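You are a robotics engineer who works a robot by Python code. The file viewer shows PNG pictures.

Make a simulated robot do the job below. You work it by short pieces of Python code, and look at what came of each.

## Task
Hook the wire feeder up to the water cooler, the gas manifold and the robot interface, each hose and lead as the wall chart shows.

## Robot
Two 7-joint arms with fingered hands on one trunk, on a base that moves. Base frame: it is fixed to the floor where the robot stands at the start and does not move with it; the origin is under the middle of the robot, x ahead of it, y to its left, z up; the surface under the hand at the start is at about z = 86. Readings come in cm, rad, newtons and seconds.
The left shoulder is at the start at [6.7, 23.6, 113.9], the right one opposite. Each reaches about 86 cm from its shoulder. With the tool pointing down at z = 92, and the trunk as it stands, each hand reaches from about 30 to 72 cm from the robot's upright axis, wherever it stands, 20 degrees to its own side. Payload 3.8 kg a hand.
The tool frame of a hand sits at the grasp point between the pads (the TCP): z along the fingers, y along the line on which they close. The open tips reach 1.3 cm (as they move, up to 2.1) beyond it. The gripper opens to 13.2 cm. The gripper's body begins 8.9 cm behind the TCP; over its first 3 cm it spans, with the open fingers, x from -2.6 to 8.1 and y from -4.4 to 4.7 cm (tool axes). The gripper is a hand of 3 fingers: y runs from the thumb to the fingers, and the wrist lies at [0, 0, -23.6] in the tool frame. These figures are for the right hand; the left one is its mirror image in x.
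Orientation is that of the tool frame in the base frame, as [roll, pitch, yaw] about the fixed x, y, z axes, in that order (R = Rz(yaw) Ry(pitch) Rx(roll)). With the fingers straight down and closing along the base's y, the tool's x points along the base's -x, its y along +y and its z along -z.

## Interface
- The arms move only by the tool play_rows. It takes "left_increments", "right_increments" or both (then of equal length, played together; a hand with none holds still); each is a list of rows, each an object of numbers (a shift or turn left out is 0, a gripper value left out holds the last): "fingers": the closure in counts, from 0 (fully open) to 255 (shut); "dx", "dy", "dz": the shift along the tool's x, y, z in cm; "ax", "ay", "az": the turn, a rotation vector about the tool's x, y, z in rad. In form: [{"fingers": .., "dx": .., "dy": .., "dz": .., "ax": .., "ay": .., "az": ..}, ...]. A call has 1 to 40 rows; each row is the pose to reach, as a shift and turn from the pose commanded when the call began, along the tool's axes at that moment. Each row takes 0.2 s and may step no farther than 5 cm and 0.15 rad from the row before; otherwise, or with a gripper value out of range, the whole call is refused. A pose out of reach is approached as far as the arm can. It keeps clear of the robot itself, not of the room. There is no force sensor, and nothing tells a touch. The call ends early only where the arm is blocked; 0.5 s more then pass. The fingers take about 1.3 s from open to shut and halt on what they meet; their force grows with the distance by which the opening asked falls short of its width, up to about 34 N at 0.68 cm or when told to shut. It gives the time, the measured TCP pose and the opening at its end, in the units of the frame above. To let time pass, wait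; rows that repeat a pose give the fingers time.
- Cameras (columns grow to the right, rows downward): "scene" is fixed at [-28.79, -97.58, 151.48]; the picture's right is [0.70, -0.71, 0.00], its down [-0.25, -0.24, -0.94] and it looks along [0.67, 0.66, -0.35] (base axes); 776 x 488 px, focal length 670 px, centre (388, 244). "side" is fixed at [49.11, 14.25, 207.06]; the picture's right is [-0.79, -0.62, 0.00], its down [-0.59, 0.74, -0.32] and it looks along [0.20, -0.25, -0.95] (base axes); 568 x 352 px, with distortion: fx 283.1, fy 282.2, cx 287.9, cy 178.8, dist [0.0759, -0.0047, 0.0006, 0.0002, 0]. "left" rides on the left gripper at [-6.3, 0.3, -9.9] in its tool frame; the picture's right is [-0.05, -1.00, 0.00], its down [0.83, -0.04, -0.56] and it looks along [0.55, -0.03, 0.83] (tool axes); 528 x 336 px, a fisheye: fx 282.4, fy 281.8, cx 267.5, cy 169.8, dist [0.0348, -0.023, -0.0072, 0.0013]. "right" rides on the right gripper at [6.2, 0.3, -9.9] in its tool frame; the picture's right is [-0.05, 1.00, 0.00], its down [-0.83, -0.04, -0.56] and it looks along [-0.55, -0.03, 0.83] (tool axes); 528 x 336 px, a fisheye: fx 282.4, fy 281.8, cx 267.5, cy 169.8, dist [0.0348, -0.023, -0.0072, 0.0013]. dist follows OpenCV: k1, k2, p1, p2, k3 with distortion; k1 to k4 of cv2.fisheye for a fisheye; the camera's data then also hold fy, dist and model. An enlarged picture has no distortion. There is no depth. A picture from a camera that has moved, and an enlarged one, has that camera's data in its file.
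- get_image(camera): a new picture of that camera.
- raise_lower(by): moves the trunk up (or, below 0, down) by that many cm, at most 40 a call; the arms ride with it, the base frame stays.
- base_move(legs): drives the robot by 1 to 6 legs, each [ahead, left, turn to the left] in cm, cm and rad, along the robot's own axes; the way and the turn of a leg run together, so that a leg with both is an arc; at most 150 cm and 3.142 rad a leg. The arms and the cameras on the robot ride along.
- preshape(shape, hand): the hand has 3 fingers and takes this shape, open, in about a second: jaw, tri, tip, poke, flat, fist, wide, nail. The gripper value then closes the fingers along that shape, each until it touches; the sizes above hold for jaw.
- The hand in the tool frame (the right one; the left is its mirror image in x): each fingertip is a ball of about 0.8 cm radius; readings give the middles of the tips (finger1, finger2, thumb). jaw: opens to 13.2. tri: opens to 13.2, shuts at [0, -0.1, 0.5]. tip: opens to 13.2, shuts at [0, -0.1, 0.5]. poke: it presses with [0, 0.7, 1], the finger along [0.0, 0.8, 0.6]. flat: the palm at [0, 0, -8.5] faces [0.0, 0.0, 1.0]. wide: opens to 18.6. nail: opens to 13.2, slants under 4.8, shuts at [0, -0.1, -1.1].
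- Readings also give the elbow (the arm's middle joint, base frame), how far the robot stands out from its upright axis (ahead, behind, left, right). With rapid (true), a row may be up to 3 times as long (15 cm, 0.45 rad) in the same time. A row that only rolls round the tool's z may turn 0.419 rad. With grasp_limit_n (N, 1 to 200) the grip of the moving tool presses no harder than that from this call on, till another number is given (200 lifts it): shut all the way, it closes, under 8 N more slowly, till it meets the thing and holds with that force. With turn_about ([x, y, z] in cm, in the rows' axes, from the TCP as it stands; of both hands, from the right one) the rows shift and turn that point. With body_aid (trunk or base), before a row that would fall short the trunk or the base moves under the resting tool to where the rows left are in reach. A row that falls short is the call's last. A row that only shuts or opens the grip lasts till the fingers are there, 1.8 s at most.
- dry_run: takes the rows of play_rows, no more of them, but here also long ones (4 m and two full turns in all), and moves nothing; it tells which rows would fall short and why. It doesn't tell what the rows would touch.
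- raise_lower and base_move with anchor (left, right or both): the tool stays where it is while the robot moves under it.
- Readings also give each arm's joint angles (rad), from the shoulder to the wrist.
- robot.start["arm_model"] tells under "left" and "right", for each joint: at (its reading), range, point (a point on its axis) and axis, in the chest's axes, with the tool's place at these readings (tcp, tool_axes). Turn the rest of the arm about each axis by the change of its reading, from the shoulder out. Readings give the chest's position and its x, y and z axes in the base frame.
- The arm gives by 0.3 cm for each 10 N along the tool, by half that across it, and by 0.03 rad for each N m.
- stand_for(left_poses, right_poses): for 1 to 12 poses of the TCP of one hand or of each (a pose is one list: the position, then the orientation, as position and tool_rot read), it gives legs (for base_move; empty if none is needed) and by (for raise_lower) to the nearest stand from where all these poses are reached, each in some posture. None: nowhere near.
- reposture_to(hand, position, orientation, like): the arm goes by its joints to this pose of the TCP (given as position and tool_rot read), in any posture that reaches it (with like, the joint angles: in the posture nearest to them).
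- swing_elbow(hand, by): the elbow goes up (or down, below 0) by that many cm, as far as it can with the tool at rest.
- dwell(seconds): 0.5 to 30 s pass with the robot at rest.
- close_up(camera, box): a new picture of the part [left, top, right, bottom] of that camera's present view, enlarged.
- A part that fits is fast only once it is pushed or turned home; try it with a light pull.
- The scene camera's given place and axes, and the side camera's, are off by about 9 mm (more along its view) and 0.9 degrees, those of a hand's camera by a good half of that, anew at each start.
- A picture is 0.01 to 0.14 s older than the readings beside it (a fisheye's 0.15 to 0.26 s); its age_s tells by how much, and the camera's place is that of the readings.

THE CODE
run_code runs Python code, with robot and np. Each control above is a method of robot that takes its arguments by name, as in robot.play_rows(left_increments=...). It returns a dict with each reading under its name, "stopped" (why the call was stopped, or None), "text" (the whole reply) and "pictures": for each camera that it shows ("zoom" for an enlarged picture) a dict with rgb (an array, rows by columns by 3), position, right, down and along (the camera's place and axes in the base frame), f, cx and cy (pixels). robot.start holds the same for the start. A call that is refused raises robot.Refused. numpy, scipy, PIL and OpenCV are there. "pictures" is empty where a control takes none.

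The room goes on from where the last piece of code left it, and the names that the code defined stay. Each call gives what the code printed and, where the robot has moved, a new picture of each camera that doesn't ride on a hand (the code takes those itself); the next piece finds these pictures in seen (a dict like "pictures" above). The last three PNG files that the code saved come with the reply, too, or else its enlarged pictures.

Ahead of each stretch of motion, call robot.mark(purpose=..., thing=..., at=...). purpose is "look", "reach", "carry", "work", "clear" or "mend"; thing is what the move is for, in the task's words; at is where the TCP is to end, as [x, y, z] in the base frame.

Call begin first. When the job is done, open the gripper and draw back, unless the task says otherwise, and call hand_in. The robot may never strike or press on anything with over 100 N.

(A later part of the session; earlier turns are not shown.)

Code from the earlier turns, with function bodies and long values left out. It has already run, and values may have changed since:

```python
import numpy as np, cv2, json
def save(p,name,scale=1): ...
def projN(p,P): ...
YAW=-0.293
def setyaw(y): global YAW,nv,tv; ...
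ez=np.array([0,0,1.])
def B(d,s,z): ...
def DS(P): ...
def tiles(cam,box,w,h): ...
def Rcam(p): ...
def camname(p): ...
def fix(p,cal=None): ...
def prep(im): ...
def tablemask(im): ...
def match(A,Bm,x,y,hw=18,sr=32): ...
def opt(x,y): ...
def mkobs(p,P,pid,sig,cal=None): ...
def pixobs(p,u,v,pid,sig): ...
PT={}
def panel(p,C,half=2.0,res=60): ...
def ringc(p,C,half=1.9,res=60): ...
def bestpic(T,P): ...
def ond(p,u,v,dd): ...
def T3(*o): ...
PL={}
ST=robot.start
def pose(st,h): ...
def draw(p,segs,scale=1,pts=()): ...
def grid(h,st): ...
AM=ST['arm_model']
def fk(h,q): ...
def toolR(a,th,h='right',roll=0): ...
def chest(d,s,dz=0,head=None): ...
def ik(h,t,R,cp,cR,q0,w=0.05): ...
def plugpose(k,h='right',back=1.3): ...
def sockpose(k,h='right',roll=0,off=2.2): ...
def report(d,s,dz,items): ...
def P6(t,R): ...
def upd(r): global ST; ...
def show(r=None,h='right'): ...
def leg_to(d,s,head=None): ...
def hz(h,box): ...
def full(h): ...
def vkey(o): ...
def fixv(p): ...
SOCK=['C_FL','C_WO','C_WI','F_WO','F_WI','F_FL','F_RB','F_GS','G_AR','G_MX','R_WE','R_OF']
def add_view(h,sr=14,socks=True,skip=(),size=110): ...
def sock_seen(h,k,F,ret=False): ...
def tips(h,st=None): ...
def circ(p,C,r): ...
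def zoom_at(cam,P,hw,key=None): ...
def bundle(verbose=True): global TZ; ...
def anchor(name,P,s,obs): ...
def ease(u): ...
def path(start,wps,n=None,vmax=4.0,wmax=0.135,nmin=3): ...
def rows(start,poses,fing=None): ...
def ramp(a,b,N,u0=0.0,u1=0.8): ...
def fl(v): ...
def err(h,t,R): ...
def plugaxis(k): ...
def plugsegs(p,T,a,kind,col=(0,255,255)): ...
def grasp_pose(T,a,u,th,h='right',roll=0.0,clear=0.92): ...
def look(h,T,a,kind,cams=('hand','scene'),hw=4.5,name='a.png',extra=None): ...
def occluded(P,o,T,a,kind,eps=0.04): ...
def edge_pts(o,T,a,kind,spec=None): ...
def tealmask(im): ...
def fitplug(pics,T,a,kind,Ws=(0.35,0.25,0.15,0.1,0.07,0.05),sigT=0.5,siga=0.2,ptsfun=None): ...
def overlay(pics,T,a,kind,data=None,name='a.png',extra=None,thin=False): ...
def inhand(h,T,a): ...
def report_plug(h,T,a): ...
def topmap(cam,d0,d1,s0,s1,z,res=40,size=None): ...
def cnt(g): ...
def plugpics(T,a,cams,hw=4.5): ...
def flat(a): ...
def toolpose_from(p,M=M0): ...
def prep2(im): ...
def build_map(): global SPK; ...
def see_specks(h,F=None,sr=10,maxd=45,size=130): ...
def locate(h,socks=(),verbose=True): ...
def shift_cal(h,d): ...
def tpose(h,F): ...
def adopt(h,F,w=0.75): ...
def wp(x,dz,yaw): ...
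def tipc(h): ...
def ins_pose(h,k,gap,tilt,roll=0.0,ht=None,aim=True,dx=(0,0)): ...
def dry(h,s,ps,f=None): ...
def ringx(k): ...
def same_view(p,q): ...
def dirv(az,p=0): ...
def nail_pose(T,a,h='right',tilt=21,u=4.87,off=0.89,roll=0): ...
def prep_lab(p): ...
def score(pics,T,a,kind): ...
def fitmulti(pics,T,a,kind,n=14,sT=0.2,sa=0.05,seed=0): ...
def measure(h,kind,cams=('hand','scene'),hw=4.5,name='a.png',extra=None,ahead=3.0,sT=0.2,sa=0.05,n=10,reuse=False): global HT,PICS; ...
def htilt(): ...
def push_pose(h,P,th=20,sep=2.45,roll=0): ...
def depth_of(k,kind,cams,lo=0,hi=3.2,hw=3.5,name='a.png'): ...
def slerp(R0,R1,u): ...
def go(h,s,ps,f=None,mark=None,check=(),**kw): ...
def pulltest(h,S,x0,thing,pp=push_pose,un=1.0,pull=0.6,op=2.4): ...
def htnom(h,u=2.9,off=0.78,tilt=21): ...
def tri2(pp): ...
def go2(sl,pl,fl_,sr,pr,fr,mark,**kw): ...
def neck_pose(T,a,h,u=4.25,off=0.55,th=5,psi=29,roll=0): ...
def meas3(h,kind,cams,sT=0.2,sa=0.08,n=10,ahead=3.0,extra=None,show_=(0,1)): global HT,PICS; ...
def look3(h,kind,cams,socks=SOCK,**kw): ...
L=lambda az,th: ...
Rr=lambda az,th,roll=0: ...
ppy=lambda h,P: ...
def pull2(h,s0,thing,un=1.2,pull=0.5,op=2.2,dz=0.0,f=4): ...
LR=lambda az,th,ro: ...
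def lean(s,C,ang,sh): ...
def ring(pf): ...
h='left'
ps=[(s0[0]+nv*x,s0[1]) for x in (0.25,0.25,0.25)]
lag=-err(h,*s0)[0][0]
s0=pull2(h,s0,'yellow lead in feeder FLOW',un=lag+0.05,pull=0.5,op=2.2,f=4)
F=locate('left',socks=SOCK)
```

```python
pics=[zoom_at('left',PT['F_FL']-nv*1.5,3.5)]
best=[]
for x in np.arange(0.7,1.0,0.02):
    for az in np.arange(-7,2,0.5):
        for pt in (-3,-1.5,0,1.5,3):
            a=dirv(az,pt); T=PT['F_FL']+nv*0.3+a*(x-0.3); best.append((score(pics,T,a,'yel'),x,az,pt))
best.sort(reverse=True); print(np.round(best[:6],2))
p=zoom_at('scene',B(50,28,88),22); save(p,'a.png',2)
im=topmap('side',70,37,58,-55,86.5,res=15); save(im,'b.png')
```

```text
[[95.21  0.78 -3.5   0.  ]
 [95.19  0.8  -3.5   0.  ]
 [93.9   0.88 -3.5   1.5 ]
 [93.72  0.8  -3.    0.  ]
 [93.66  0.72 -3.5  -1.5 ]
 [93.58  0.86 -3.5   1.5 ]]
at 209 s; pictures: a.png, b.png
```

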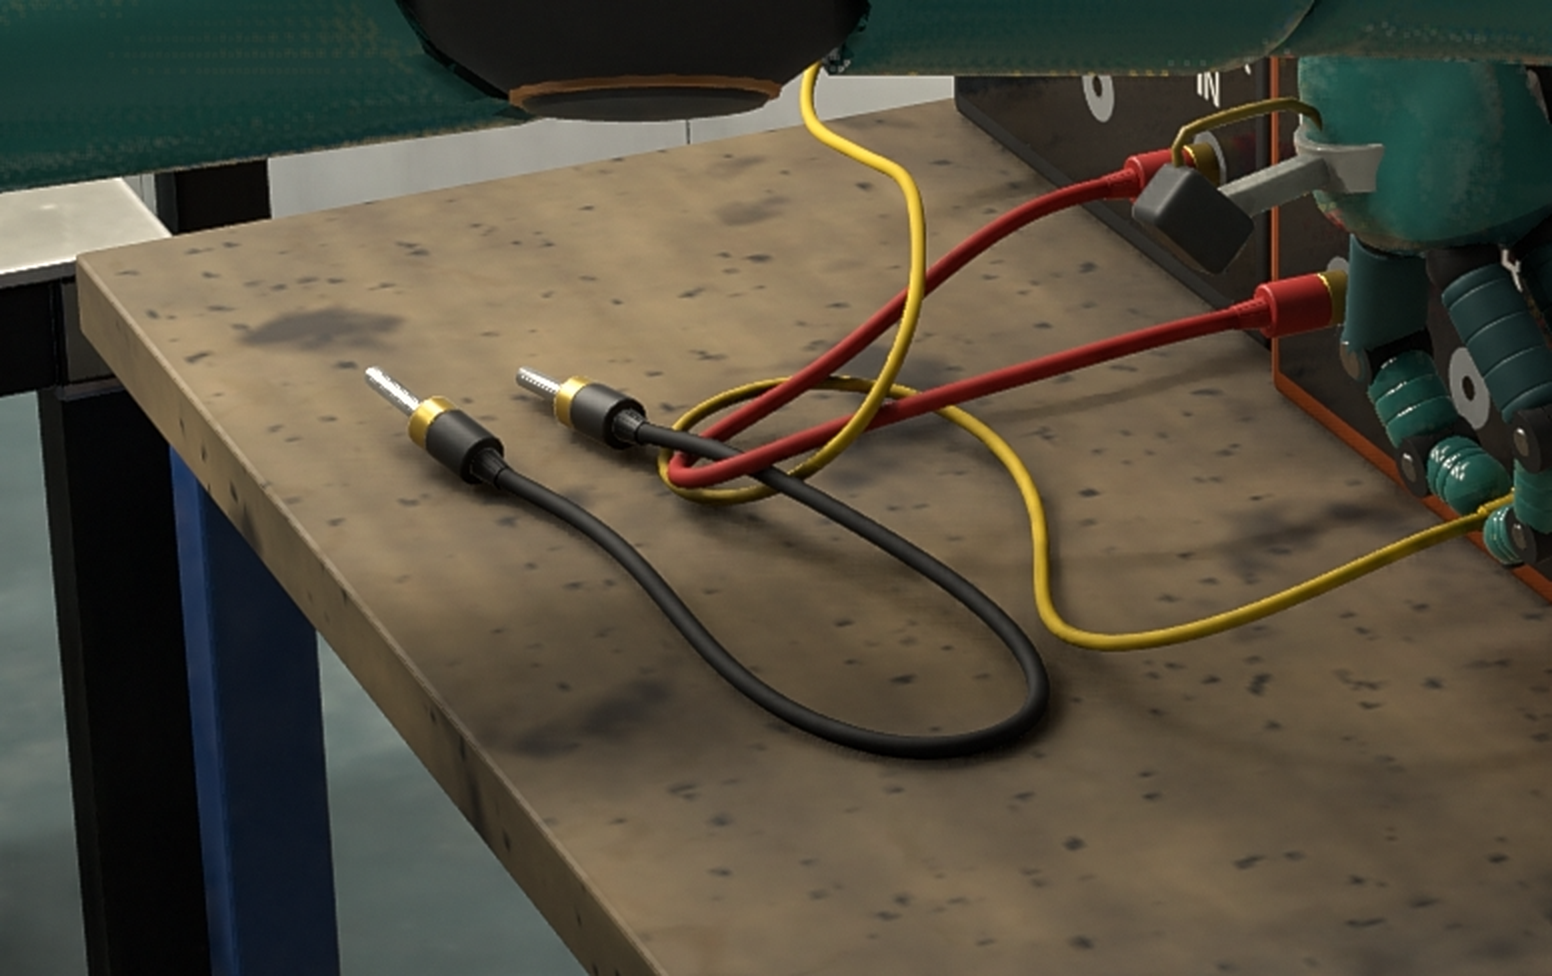

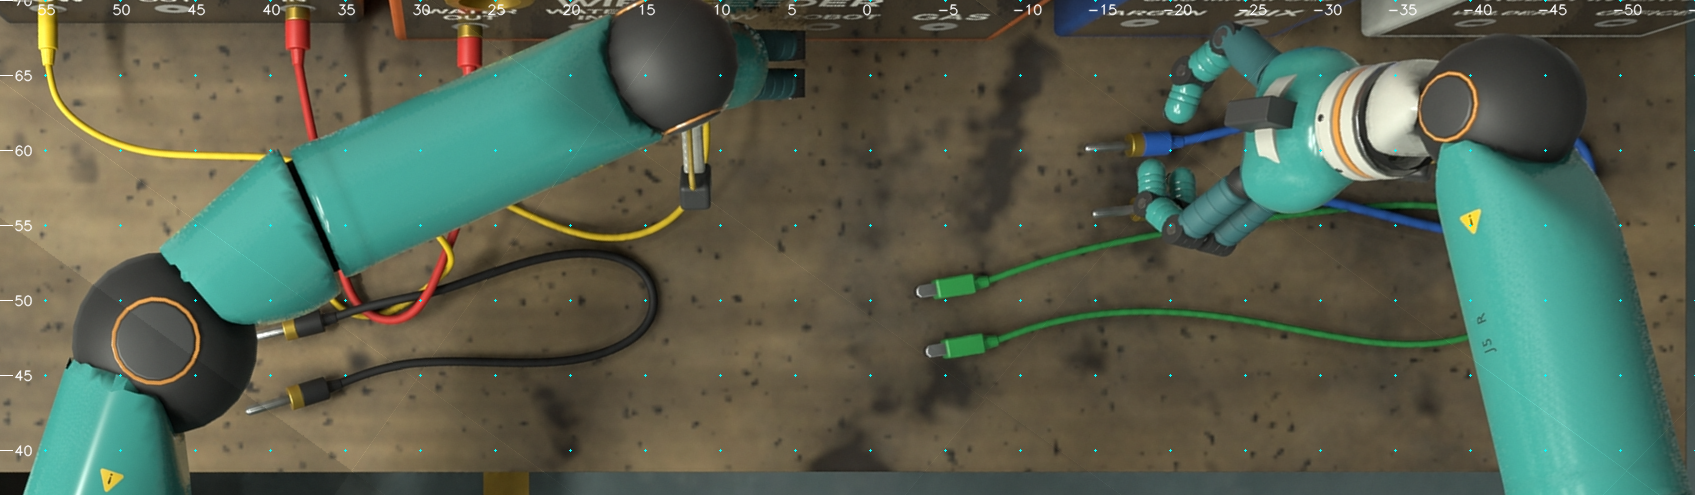

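```python
print({k:DS(v).round(2).tolist() for k,v in PT.items()})
print(ST['robot x, y, heading'],YAW, DS([*ST['robot x, y, heading'][:2],0]), {k:ST[k] for k in ST if 'chest' in k or 'stands' in k or 'trunk' in k})
q0=np.array(ST['right_joint angles']); print(np.round(AM['right']['range'],2).tolist())
for bd in (5,9):
  for bs in (8,14,20,28):
    cp,cR=chest(bd,bs); o=[]
    for k,ro in (('F_WI',0),('F_WI',-12),('F_WI',12),('C_WO',12),('C_WO',20)):
        t,R=nail_pose(PT[k]+nv*3.6,nv,'right',8,5.1,0.27,np.radians(ro)); q,e,m,el=ik('right',t,R,cp,cR,q0); o.append('%s/%d e%.1f m%.2f q4 %.2f q7 %.2f'%(k,ro,e,m,q[3],q[6]))
    print(bd,bs,' | '.join(o))
print(PL['b1'],PL['b2'])
```

```text
[61.74, -2.59, 85.98], 't56': [61.7, -5.07, 85.98], 't57': [61.66, -7.55, 85.98], 't58': [61.64, -10.02, 85.98], 't59': [61.57, -12.44, 85.98], 't60': [60.96, -51.95, 85.98], 't61': [59.76, 12.36, 85.98], 't62': [59.74, 9.84, 85.98], 't63': [59.71, 7.38, 85.98], 't64': [59.66, 4.87, 85.98], 't65': [59.63, 2.4, 85.98], 't66': [59.59, -0.09, 85.98], 't67': [59.56, -2.57, 85.98], 't68': [59.51, -5.04, 85.98], 't69': [59.48, -7.52, 85.98], 't70': [59.43, -9.98, 85.98], 't71': [59.39, -12.45, 85.98], 't72': [59.22, -29.78, 85.98], 't73': [59.13, -32.24, 85.98], 't74': [59.08, -34.71, 85.98], 't75': [59.03, -37.16, 85.98], 't76': [58.97, -39.63, 85.98], 't77': [58.93, -42.08, 85.98], 't78': [58.89, -44.55, 85.98], 't79': [58.78, -51.92, 85.98], 't80': [58.25, 54.71, 85.98], 't81': [58.2, 52.22, 85.98], 't82': [58.16, 49.74, 85.98], 't83': [57.6, 12.39, 85.98], 't84': [57.54, 9.85, 85.98], 't85': [57.51, 7.4, 85.98], 't86': [57.47, 4.91, 85.98], 't87': [57.45, 2.43, 85.98], 't88': [57.4, -0.06, 85.98], 't89': [57.36, -2.55, 85.98], 't90': [57.33, -5.01, 85.98], 't91': [57.31, -7.49, 85.98],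 't92': [57.23, -9.97, 85.98], 't93': [57.21, -12.44, 85.98], 't94': [56.62, -51.9, 85.98], 't95': [56.07, 57.25, 85.98], 't96': [56.04, 54.75, 85.98], 't97': [55.99, 52.25, 85.98], 't98': [55.98, 49.75, 85.98], 't99': [55.76, 32.28, 85.98], 't100': [55.79, 27.32, 85.98], 't101': [55.36, 9.91, 85.98], 't102': [55.31, 7.42, 85.98], 't103': [55.29, 4.93, 85.98], 't104': [55.26, 2.46, 85.98], 't105': [55.23, -0.03, 85.98], 't106': [55.17, -2.52, 85.98], 't107': [55.15, -4.99, 85.98], 't108': [55.11, -7.47, 85.98], 't109': [55.1, -9.95, 85.98], 't110': [54.48, -49.42, 85.98], 't111': [54.44, -51.89, 85.98], 't112': [53.87, 57.27, 85.98], 't113': [53.84, 54.77, 85.98], 't114': [53.81, 52.31, 85.97], 't115': [53.74, 49.81, 85.98], 't116': [53.33, 19.85, 85.98], 't117': [53.3, 17.39, 85.98], 't118': [53.2, 9.92, 85.98], 't119': [53.14, 7.44, 85.98], 't120': [53.12, 4.95, 85.98], 't121': [53.07, 2.49, 85.98], 't122': [53.04, -0.0, 85.98], 't123': [53.23, -2.26, 85.98], 't124': [52.65, -24.77, 85.98], 't125': [52.63, -27.22, 85.98], 't126': [52.6, -29.7, 85.98], 't127': [52.55, -32.15, 85.98], 't128': [51.73, 57.28, 85.98], 't129': [51.64, 54.8, 85.98], 't130': [51.62, 52.33, 85.97], 't131': [51.58, 49.82, 85.98], 't132': [51.54, 47.32, 85.98], 't133': [51.19, 22.38, 85.98], 't134': [51.19, 19.9, 85.98], 't135': [51.0, 9.95, 85.98], 't136': [50.97, 7.46, 85.98], 't137': [50.94, 4.99, 85.98], 't138': [50.89, 2.51, 85.98], 't139': [50.86, 0.03, 85.98], 't140': [50.44, -29.68, 85.98], 't141': [50.38, -32.15, 85.98], 't142': [49.46, 54.85, 85.98], 't143': [49.44, 52.41, 85.98], 't144': [49.38, 49.85, 85.98], 't145': [49.35, 47.36, 85.98], 't146': [48.87, 12.49, 85.98], 't147': [48.8, 9.97, 85.98], 't148': [48.78, 7.48, 85.98], 't149': [48.71, 5.01, 85.98], 't150': [48.69, 2.52, 85.98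], 't151': [48.66, 0.06, 85.98], 't152': [47.27, 54.88, 85.98], 't153': [47.23, 52.41, 85.98], 't154': [47.18, 49.9, 85.98], 't155': [47.17, 47.38, 85.98], 't156': [47.13, 44.89, 85.98], 't157': [46.73, 17.44, 85.98], 't158': [46.66, 14.98, 85.98], 't159': [46.66, 12.48, 85.98], 't160': [46.61, 10.0, 85.98], 't161': [46.59, 7.53, 85.98], 't162': [46.52, 5.02, 85.98], 't163': [46.49, 2.53, 85.98], 't164': [46.47, 0.09, 85.98], 't165': [46.64, -1.96, 85.98], 't166': [46.26, -14.78, 85.98], 't167': [46.24, -17.26, 85.98], 't168': [46.18, -19.73, 85.98], 't169': [46.15, -22.22, 85.98], 't170': [45.07, 57.37, 85.98], 't171': [45.1, 54.95, 85.97], 't172': [45.04, 52.43, 85.98], 't173': [44.98, 49.91, 85.98], 't174': [44.97, 47.43, 85.98], 't175': [44.93, 44.92, 85.98], 't176': [44.72, 29.95, 85.98], 't177': [44.69, 27.44, 85.98], 't178': [44.65, 24.95, 85.98], 't179': [44.61, 22.48, 85.98], 't180': [44.57, 20.01, 85.98], 't181': [44.53, 17.49, 85.98], 't182': [44.5, 15.02, 85.98], 't183': [44.47, 12.53, 85.98], 't184': [44.42, 10.04, 85.98], 't185': [44.4, 7.55, 85.98], 't186': [44.37, 5.05, 85.98], 't187': [44.33, 2.59, 85.98], 't188': [44.3, 0.11, 85.98], 't189': [44.16, -9.82, 85.98], 't190': [44.1, -12.27, 85.98], 't191': [42.87, 57.38, 85.98], 't192': [42.88, 54.97, 85.98], 't193': [42.85, 52.48, 85.98], 't194': [42.82, 49.94, 85.98], 't195': [42.75, 47.46, 85.98], 't196': [42.72, 44.95, 85.98], 't197': [42.65, 37.47, 85.98], 't198': [42.58, 34.96, 85.98], 't199': [42.56, 32.46, 85.98], 't200': [42.53, 29.96, 85.98], 't201': [42.49, 27.46, 85.98], 't202': [42.46, 24.99, 85.98], 't203': [42.41, 22.52, 85.98], 't204': [42.39, 20.03, 85.98], 't205': [42.34, 17.53, 85.98], 't206': [42.31, 15.04, 85.98], 't207': [42.28, 12.55, 85.98], 't208': [42.25, 10.07, 85.98], 't209': [42.22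, 7.59, 85.98], 't210': [42.16, 5.12, 85.98], 't211': [42.13, 2.62, 85.98], 't212': [42.1, 0.13, 85.98], 't213': [42.01, -7.31, 85.98], 't214': [41.97, -9.78, 85.98], 't215': [41.89, -12.25, 85.98], 't216': [40.71, 57.41, 85.98], 't217': [40.67, 54.97, 85.98], 't218': [40.62, 52.48, 85.98], 't219': [40.58, 47.49, 85.98], 't220': [40.54, 44.96, 85.98], 't221': [40.48, 42.48, 85.98], 't222': [40.45, 40.0, 85.98], 't223': [40.47, 37.52, 85.97], 't224': [40.39, 35.0, 85.98], 't225': [40.36, 32.5, 85.98], 't226': [40.32, 30.0, 85.98], 't227': [40.28, 27.53, 85.97], 'F_WO': [67.33, 26.7, 90.96], 'F_WI': [67.32, 19.18, 90.98], 'F_FL': [67.32, 11.67, 90.97], 'F_RB': [67.33, 4.16, 90.97], 'F_GS': [67.33, -3.36, 90.97], 'G_AR': [67.57, -16.25, 90.99], 'G_MX': [67.55, -23.27, 90.99], 'R_WE': [67.56, -37.8, 90.99], 'R_OF': [67.56, -46.81, 90.99], 'C_FL': [68.43, 53.81, 90.98], 'C_WO': [68.42, 45.76, 91.0], 'C_WI': [68.47, 37.84, 90.98], 'aR0': [46.78, 15.99, 131.83], 'aR1': [49.12, 15.99, 131.82], 'aR2': [47.92, 1.09, 131.97], 'aL0': [44.79, 47.24, 98.19], 'aL1': [42.45, 47.32, 98.16], 'aL2': [43.63, 32.42, 98.23], 'aE': [28.68, -9.18, 141.46], 'aW': [47.9, 8.57, 155.96]}
[16.17, 24.34, -0.281] -0.28208021086063595 [ 8.75579467 27.87903441  0.        ] {'trunk travel left (down, up)': [-42.8, 5.3], 'stands out': [58.3, 28.0, 31.1, 58.7], 'chest position': [17.82, 23.72, 113.13], 'chest axes': [[0.9059, -0.2608, -0.3336], [0.2766, 0.961, 0.0], [0.3206, -0.0923, 0.9427]]}
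[[-1.15, 2.97], [-0.4, 2.57], [-2.57, 2.57], [0.03, 2.51], [-2.86, 2.86], [-2.01, 2.01], [-3.0, 3.0]]
5 8 F_WI/0 e0.0 m0.40 q4 0.44 q7 2.39 | F_WI/-12 e1.5 m0.16 q4 0.19 q7 2.32 | F_WI/12 e0.0 m0.53 q4 0.81 q7 2.47 | C_WO/12 e10.2 m0.08 q4 0.19 q7 2.53 | C_WO/20 e8.9 m0.10 q4 0.19 q7 2.49
5 14 F_WI/0 e0.0 m0.49 q4 0.88 q7 2.51 | F_WI/-12 e0.0 m0.51 q4 0.58 q7 2.43 | F_WI/12 e0.0 m0.51 q4 1.06 q7 2.49 | C_WO/12 e7.1 m0.14 q4 0.19 q7 2.46 | C_WO/20 e5.8 m0.16 q4 0.19 q7 2.41
5 20 F_WI/0 e0.0 m0.47 q4 1.10 q7 2.54 | F_WI/-12 e0.0 m0.48 q4 0.93 q7 2.53 | F_WI/12 e0.0 m0.52 q4 1.22 q7 2.48 | C_WO/12 e4.3 m0.16 q4 0.19 q7 2.38 | C_WO/20 e3.1 m0.16 q4 0.19 q7 2.33
5 28 F_WI/0 e0.0 m0.49 q4 1.28 q7 2.51 | F_WI/-12 e0.0 m0.46 q4 1.19 q7 2.54 | F_WI/12 e0.0 m0.58 q4 1.35 q7 2.42 | C_WO/12 e1.0 m0.16 q4 0.19 q7 2.28 | C_WO/20 e0.0 m0.29 q4 0.33 q7 2.28
9 8 F_WI/0 e0.0 m0.39 q4 0.89 q7 2.62 | F_WI/-12 e0.0 m0.37 q4 0.52 q7 2.51 | F_WI/12 e0.0 m0.41 q4 1.10 q7 2.59 | C_WO/12 e8.3 m0.05 q4 0.19 q7 2.56 | C_WO/20 e6.9 m0.06 q4 0.19 q7 2.52
9 14 F_WI/0 e0.0 m0.35 q4 1.15 q7 2.65 | F_WI/-12 e0.0 m0.36 q4 0.95 q7 2.64 | F_WI/12 e0.0 m0.40 q4 1.30 q7 2.60 | C_WO/12 e5.1 m0.10 q4 0.19 q7 2.49 | C_WO/20 e3.8 m0.13 q4 0.19 q7 2.45
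9 20 F_WI/0 e0.0 m0.34 q4 1.33 q7 2.66 | F_WI/-12 e0.0 m0.32 q4 1.20 q7 2.68 | F_WI/12 e0.0 m0.40 q4 1.44 q7 2.60 | C_WO/12 e2.3 m0.16 q4 0.19 q7 2.42 | C_WO/20 e1.0 m0.16 q4 0.19 q7 2.37
9 28 F_WI/0 e0.0 m0.36 q4 1.50 q7 2.64 | F_WI/-12 e0.0 m0.32 q4 1.41 q7 2.69 | F_WI/12 e0.0 m0.45 q4 1.56 q7 2.55 | C_WO/12 e0.0 m0.48 q4 0.66 q7 2.53 | C_WO/20 e0.0 m0.49 q4 0.86 q7 2.51
(array([ 49.47980698, -29.39403307,  87.36224815]), array([ 48.28688946, -35.79854978,  86.78055761])) (array([ 53.81846656, -30.27933949,  86.8979178 ]), array([ 52.44168032, -36.71682877,  86.85819733]))
at 209 s; pictures: none, as the robot has not moved
```

```python
locate('right')
res={}
for k in ('b2','b1'):
    T,E=PL[k]; a=(T-E)/np.linalg.norm(T-E)
    pics=[zoom_at('right',T-a*3,4.2),zoom_at('scene',T-a*3,6)]
    T,a=fitmulti(pics,T,a,'hose',10,0.25,0.06); v=DS(a); print(k,DS(T).round(2),DS(T-a*4.2).round(2),'az %.1f pitch %.1f'%(np.degrees(np.arctan2(v[1],v[0])),np.degrees(np.arcsin(v[2]))))
    overlay(pics,T,a,'hose',name=k+'.png'); res[k]=(T,a)
```

```text
located right specks 65 socks 0 inliers 53 med 1.00 corr [-0.0652, -0.1435, -0.1628, 0.0, 0.0, 0.0001]
scores [269, 269, 269, 268, 268, 265] spread [0.0, 0.0, 0.0, 0.17, 0.04, 0.12]
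b2 [ 60.16 -14.21  86.92] [ 60.39 -18.4   86.79] az 93.2 pitch 1.8
scores [220, 220, 220, 220, 220, 219] spread [0.0, 0.0, 0.0, 0.0, 0.0, 0.02]
b1 [ 55.74 -14.56  87.22] [ 56.15 -18.73  86.89] az 95.5 pitch 4.6
at 209 s; pictures: b2.png, b1.png
```

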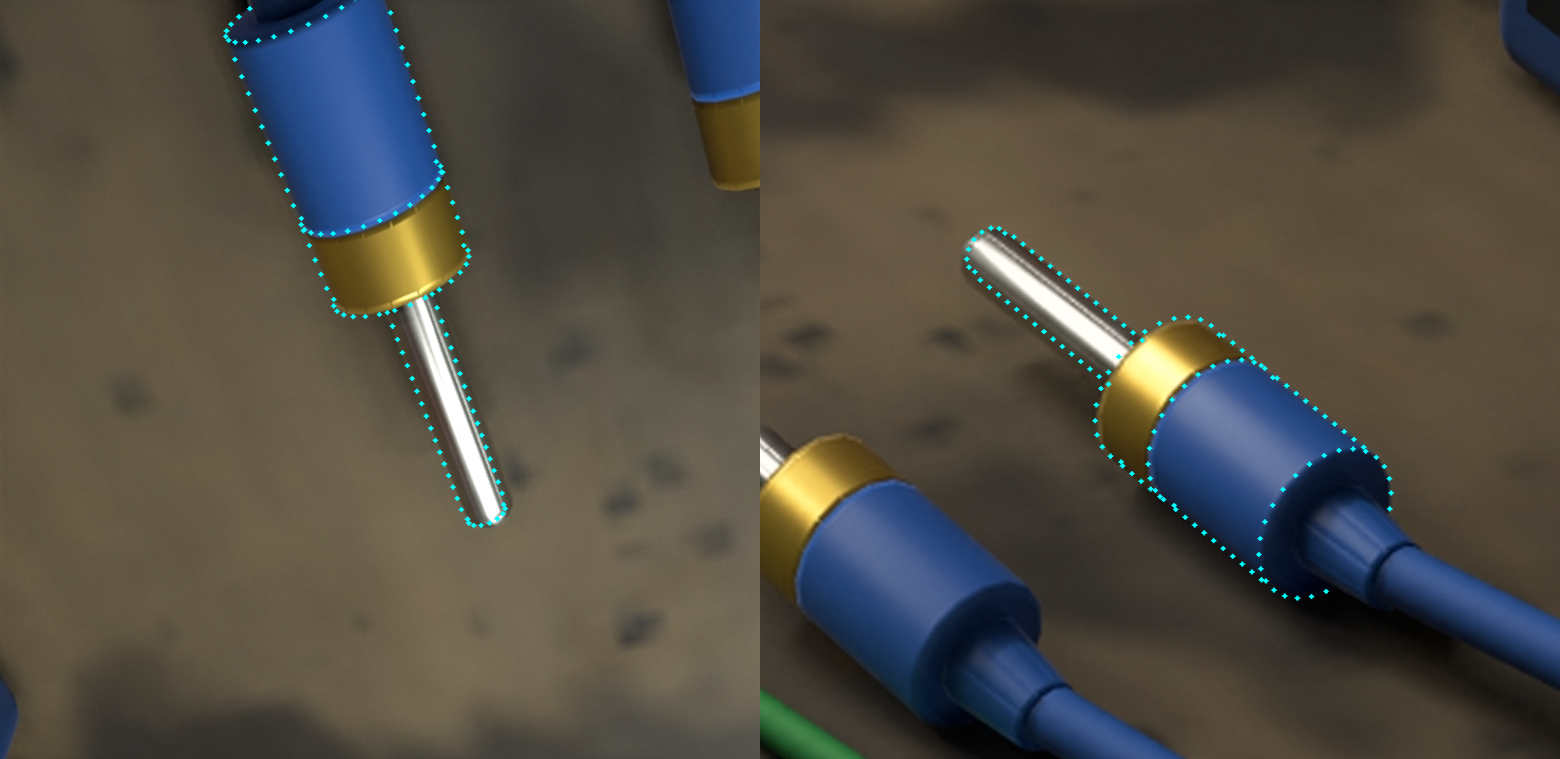

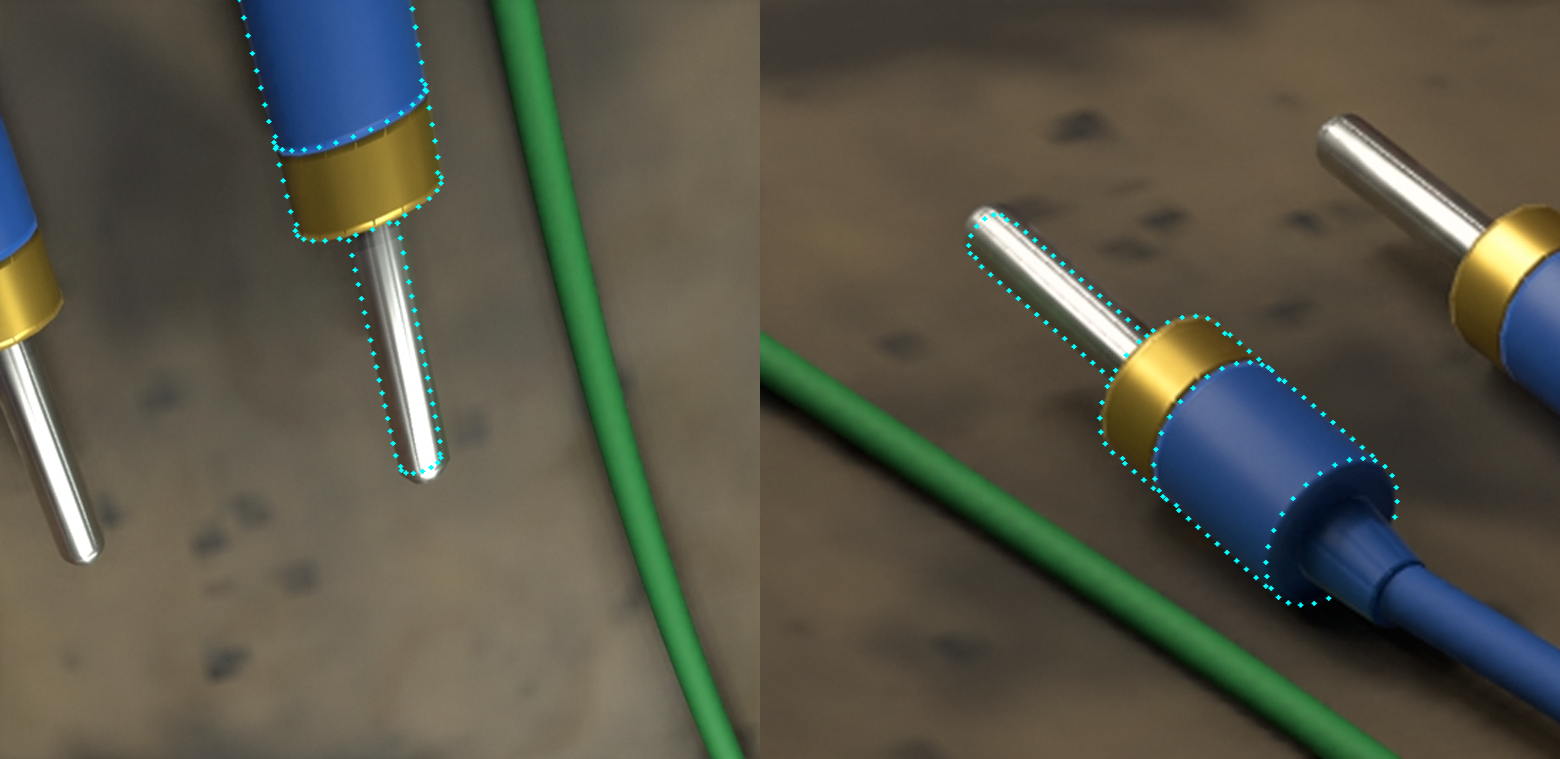

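```python
sl=s0; sr=pose(ST,'right')
print(DS(sr[0]).round(2))
T,a=res['b2']; af=flat(a); Tb2=(T-a*4.2)+af*4.2
gpre=nail_pose(Tb2+ez*2.0,af,'right',8,5.1,1.0); gpre=(gpre[0]-nv*0.1,gpre[1])
pr=path(sr,[gpre],vmax=2.5); 
pl=path(sl,[(sl[0]+ez*3.5-nv*1.2,sl[1]),(B(56,22,101),LR(-15,12,-8)),(B(54,44,102),LR(-55,20,0)),(B(57,62,98),LR(-85,24,0))])
pl+= [pl[-1]]
print(len(pl),len(pr))
go2(sl,pl,[None]*len(pl),sr,pr,[cnt(2.2)]*len(pr),None)
```

```text
[ 58.99 -15.09  97.23]
21 6
ok 21
at 209 s; pictures: scene, side
```

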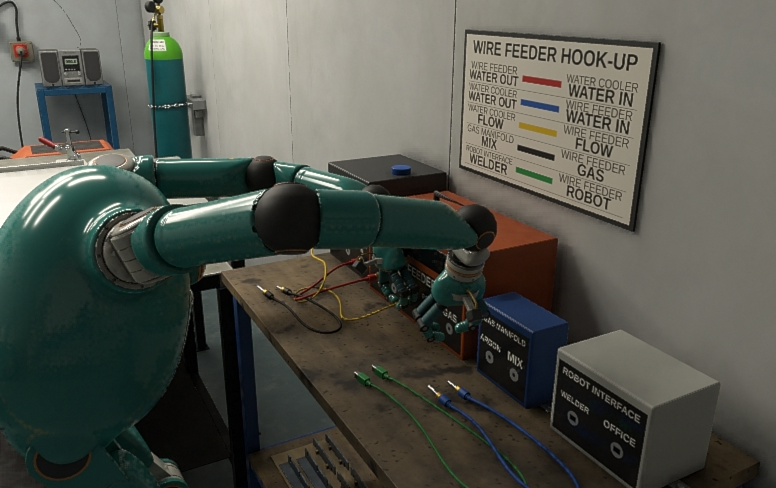

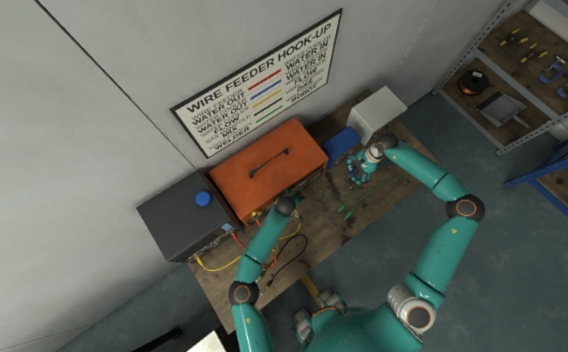

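```python
pr=path(sr,[gpre],n=10); pr=[sr]*6+pr
r=go2(sl,pl,[None]*len(pl),sr,pr,[cnt(2.2)]*len(pr),('reach','blue hose: rear plug',gpre[0]))
sL=pl[-1]; s0=gpre
```

```text
t=213.1 left stopped: None DS [57.15 62.19 97.86] gap 2.14 q [ 1.41  1.62 -0.97  1.66 -1.04  1.39  0.46] elbow [ 27.  81. 118.] tips [[-1.23, 1.81, -1.11], [1.18, 1.89, -1.08], [-0.02, -2.05, -1.17]]
([0.15, 0.19, -0.14], [-0.0018, -0.0044, -0.0035])
t=213.1 right stopped: None DS [ 60.24 -18.9   88.53] gap 2.3 q [ 2.06  1.49 -2.13  1.32 -0.94  1.15 -0.06] elbow [ 32. -21. 123.] tips [[1.16, 1.91, -1.08], [-1.18, 1.9, -1.15], [-0.03, -2.09, -1.22]]
([-0.01, 0.25, -0.14], [0.0034, -0.0004, 0.0059])
at 213 s; pictures: scene, side
```

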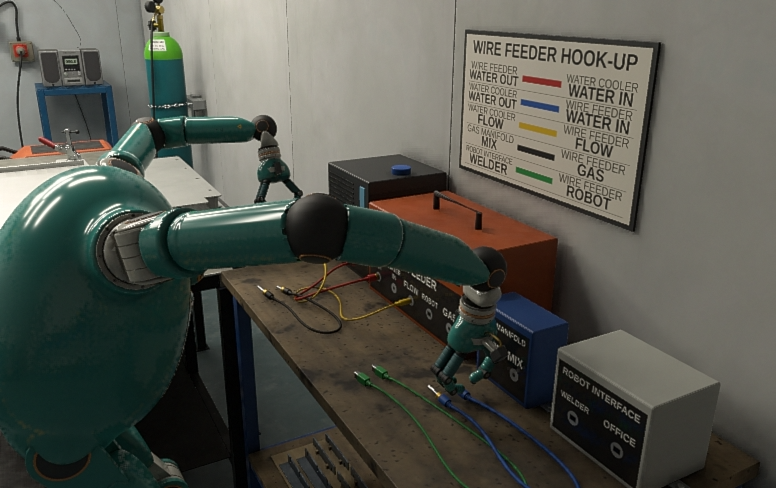

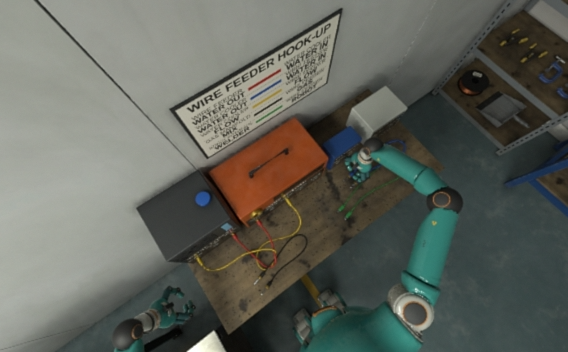

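```python
h='right'
F=locate('right'); adopt('right',F); locate('left')
x=depth_of('F_FL','yel',['right','scene'],lo=0.5,hi=1.2,name='b.png')
HT=inhand(h,*res['b2']); T,a=meas3(h,'hose',['right','scene'],sT=0.1,sa=0.03,extra=tipc(h))
```

```text
located right specks 26 socks 0 inliers 21 med 1.37 corr [-0.0388, 0.0125, -0.2849, -0.0015, -0.0004, 0.0003]
picture - reading [-0.14 -0.18 -0.01] [ 0.0003 -0.0026 -0.0009]
located left specks 48 socks 0 inliers 48 med 0.40 corr [-0.055, 0.1251, 0.065, 0.0009, 0.0102, -0.0065]
right depth 0.86 score 53
scene depth 0.84 score 89
depth 0.84 of 0.90
scores [212, 212, 212, 212, 212, 212] spread [0.0, 0.01, 0.01, 0.0, 0.01, 0.01]
tip [ 60.11 -14.21  86.94] az 93.6 pitch 1.8 | in hand [-4.54 -0.27  2.25] tilt 6.4 yaw 0.1
   finger u 6.04 lateral 2.18 above 2.66   finger u 3.72 lateral 2.17 above 2.99   finger u 4.88 lateral -1.82 above 2.93
at 213 s; pictures: b.png, a.png
```

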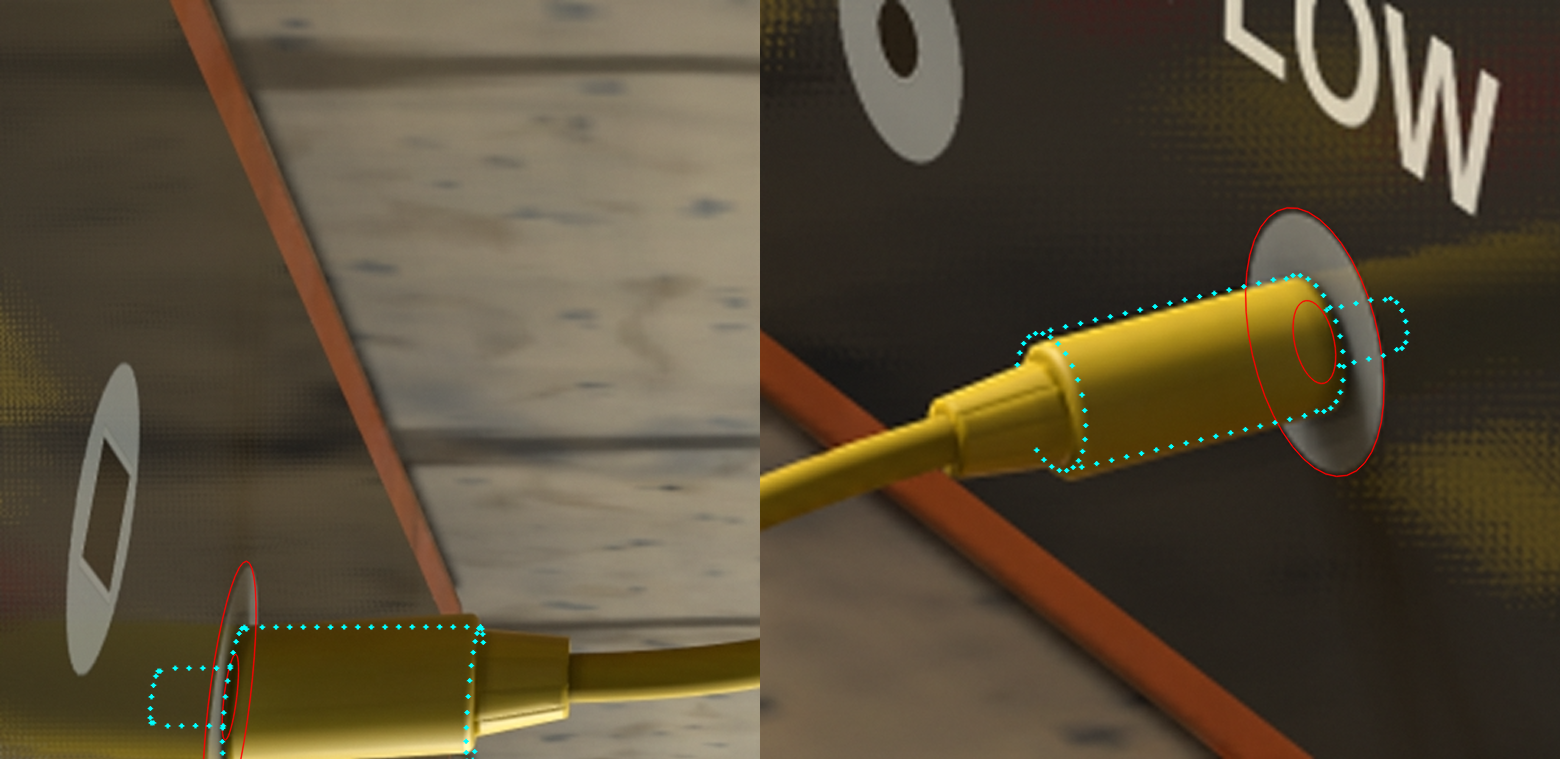

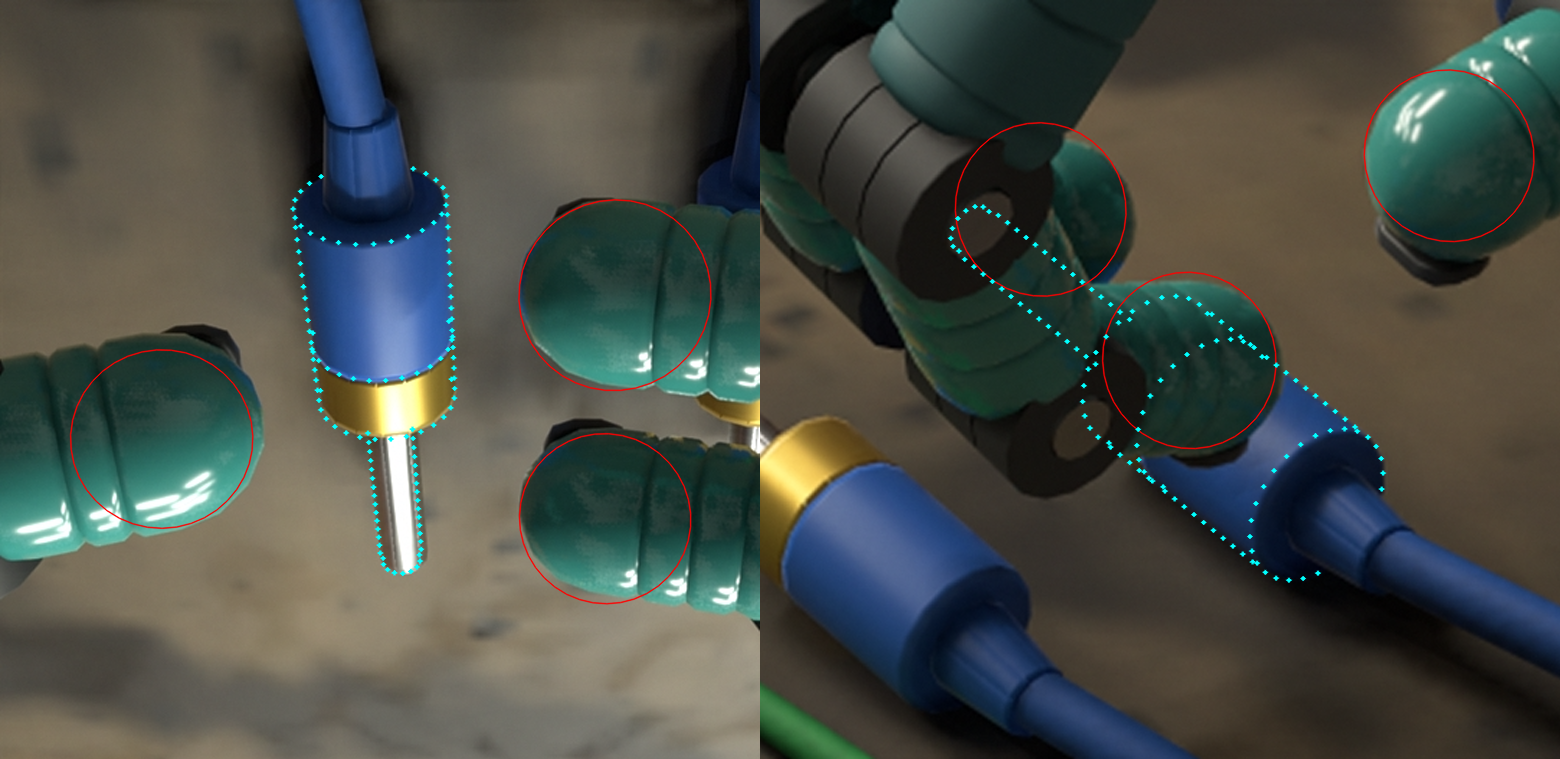

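```python
h='right'; af=flat(a); lat=np.cross(ez,af)
g=(s0[0]-af*0.27-lat*0.12-ez*1.9,s0[1])
ps=path(s0,[g],n=3)+[g]
r=go(h,s0,ps,mark=('reach','blue hose: rear plug'))
r=go(h,g,[g],[255],grasp_limit_n=4); s0=g
```

```text
t=214.1 right stopped: None DS [ 60.28 -19.21  86.65] gap 2.3 q [ 2.01  1.47 -2.13  1.31 -0.93  1.12 -0.08] elbow [ 33. -21. 122.] tips [[1.16, 1.91, -1.08], [-1.18, 1.9, -1.15], [-0.03, -2.09, -1.22]]
([-0.11, 0.2, -0.12], [0.0034, -0.0004, 0.0059])
t=215.4 right stopped: None DS [ 60.27 -19.23  86.68] gap 0.6 q [ 2.01  1.47 -2.13  1.31 -0.93  1.12 -0.08] elbow [ 33. -21. 122.] tips [[1.17, 0.79, -1.0], [-1.22, 1.11, -1.1], [0.0, -1.39, -1.23]]
([-0.13, 0.18, -0.09], [0.0034, -0.0004, 0.0059])
at 215 s; pictures: scene, side
```

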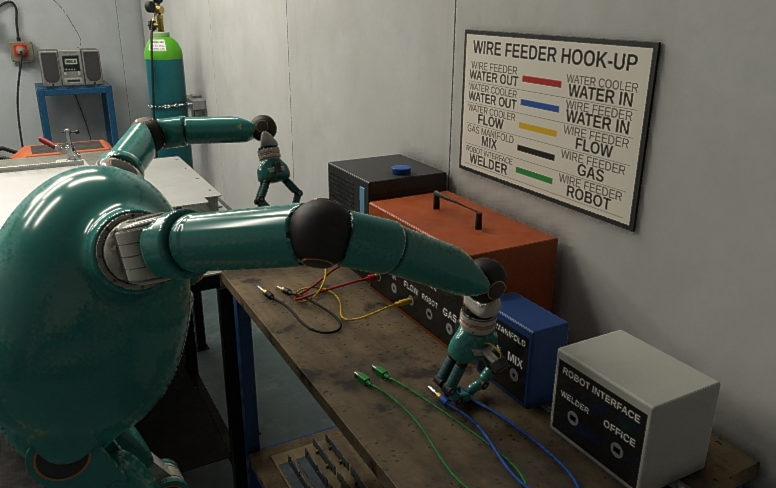

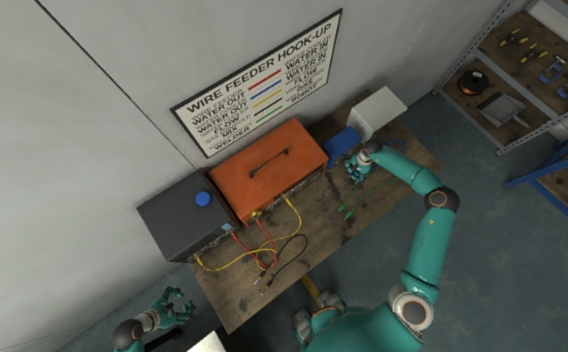

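```python
HT=inhand(h,T,a); T,a=look3(h,'hose',['right','scene'],socks=(),sT=0.1,sa=0.03,extra=tipc(h))
```

```text
picture - reading [-0.12 -0.09 -0.07] [ 0.0032 -0.002  -0.0014]
scores [133, 133, 133, 133, 133, 133] spread [0.0, 0.0, 0.01, 0.02, 0.01, 0.01]
tip [ 60.14 -14.14  86.95] az 92.7 pitch 2.4 | in hand [-5.15 -0.28  0.42] tilt 5.8 yaw -0.9
   finger u 6.44 lateral 0.97 above 0.77   finger u 4.08 lateral 1.33 above 1.10   finger u 5.27 lateral -1.19 above 1.11
at 216 s; pictures: a.png
```

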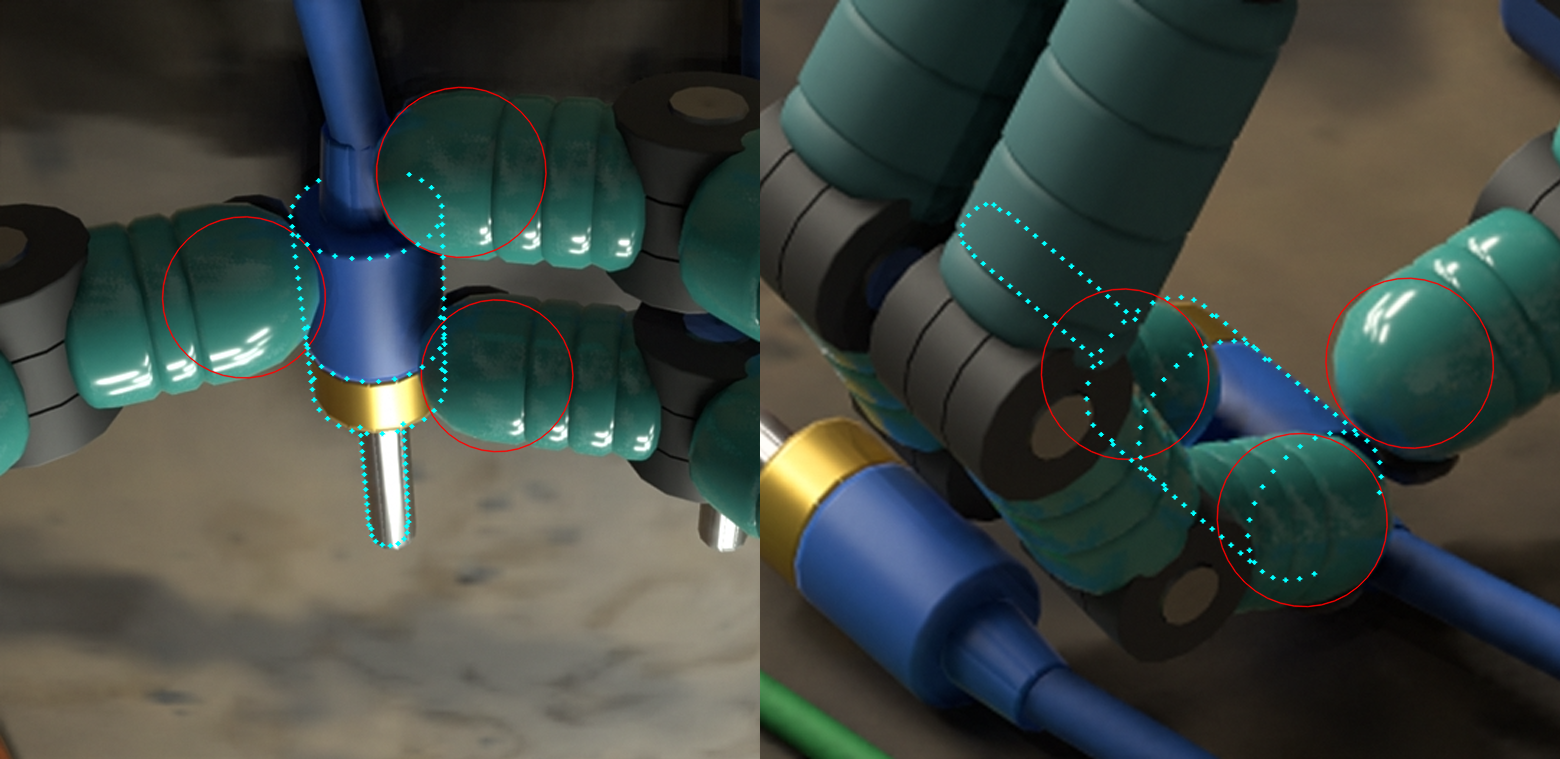

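```python
h='right'; af=flat(a); lat=np.cross(ez,af)
g1=(s0[0]+af*1.2-lat*0.35+ez*0.05,s0[1]); g2=(s0[0]+af*8.0-lat*0.35+ez*0.05,s0[1])
ps=path(s0,[g1,g2],n=8)+[g2]
r=go(h,s0,ps,mark=('carry','blue hose: slide the plug clear of the other')); s0=g2
```

```text
t=217.5 right stopped: None DS [ 60.19 -11.22  86.78] gap 0.53 q [ 2.08  1.43 -2.12  1.51 -1.02  1.05  0.18] elbow [ 34. -21. 123.] tips [[1.13, 0.84, -1.03], [-1.18, 0.99, -1.06], [0.02, -1.37, -1.19]]
([-0.18, 0.19, -0.04], [0.0014, -0.0005, 0.0059])
at 218 s; pictures: scene, side
```

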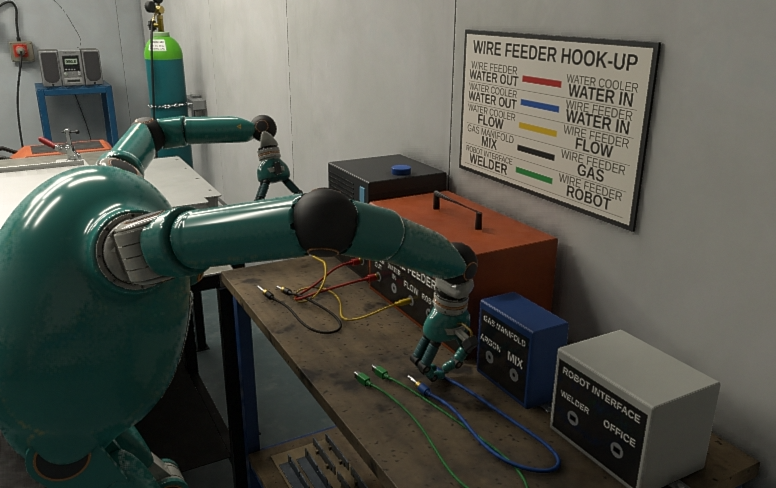

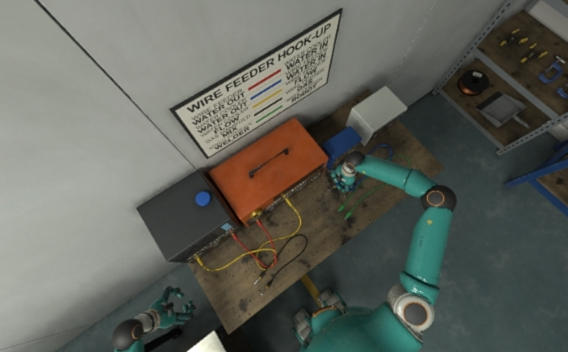

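```python
T,a=look3(h,'hose',['right','scene'],socks=(),sT=0.25,sa=0.06,extra=tipc(h))
```

```text
picture - reading [-0.06 -0.22  0.01] [ 0.0016 -0.0025 -0.0011]
scores [108, 107, 107, 107, 106, 101] spread [0.0, 0.02, 0.01, 0.02, 0.03, 0.07]
tip [60.3  -6.22 86.72] az 90.1 pitch -0.3 | in hand [-5.08 -0.48  0.79] tilt 8.3 yaw -3.4
   finger u 6.48 lateral 0.93 above 0.89   finger u 4.21 lateral 1.22 above 1.24   finger u 5.27 lateral -1.21 above 1.22
at 218 s; pictures: a.png
```

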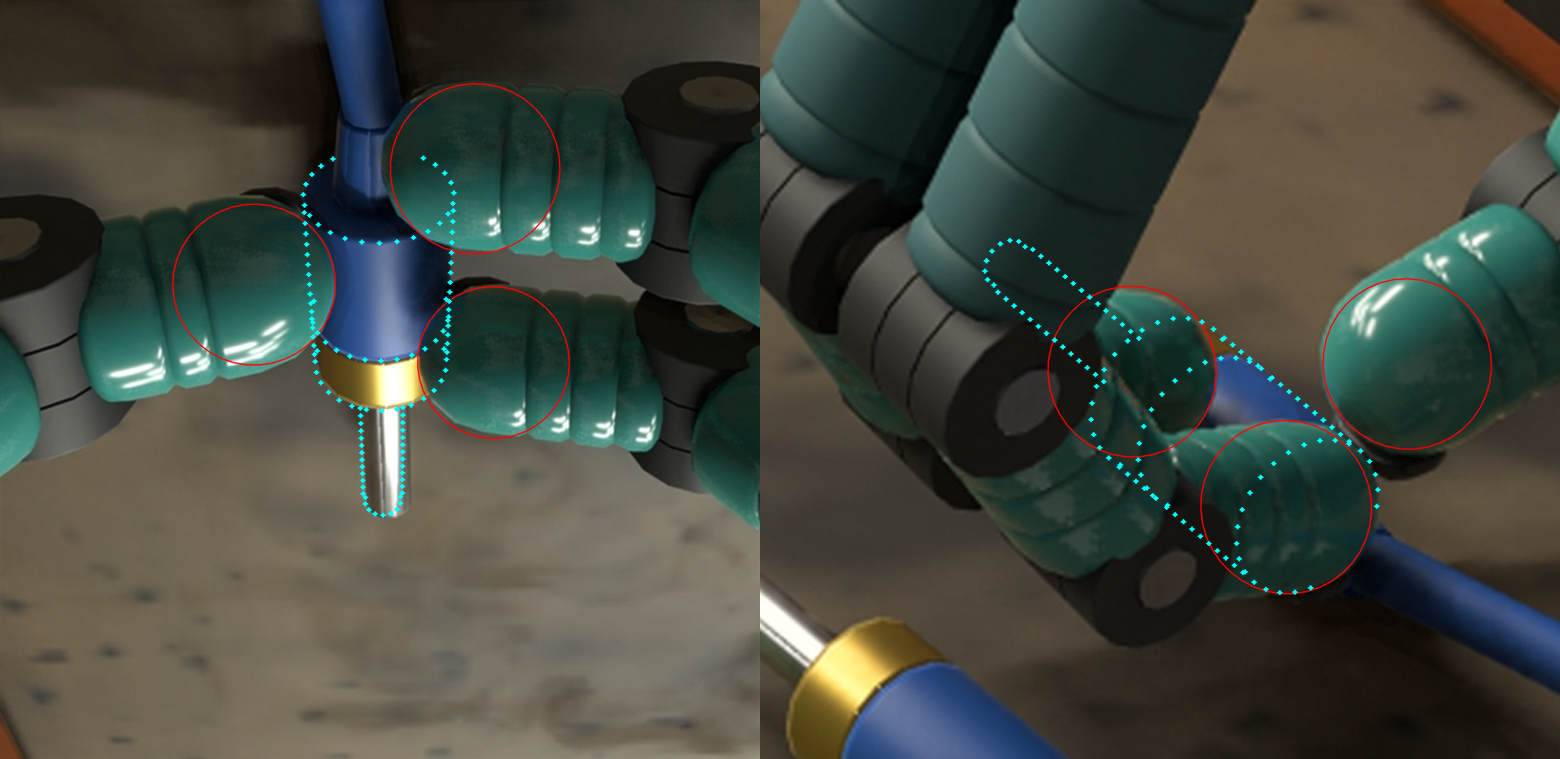

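```python
p=zoom_at('scene',B(56,-14,87),12); save(p,'b.png',1.5)
im=topmap('side',68,42,4,-54,86.7,res=26); save(im,'c.png')
pf=fixv(p)
```

```text
at 218 s; pictures: b.png, c.png
```

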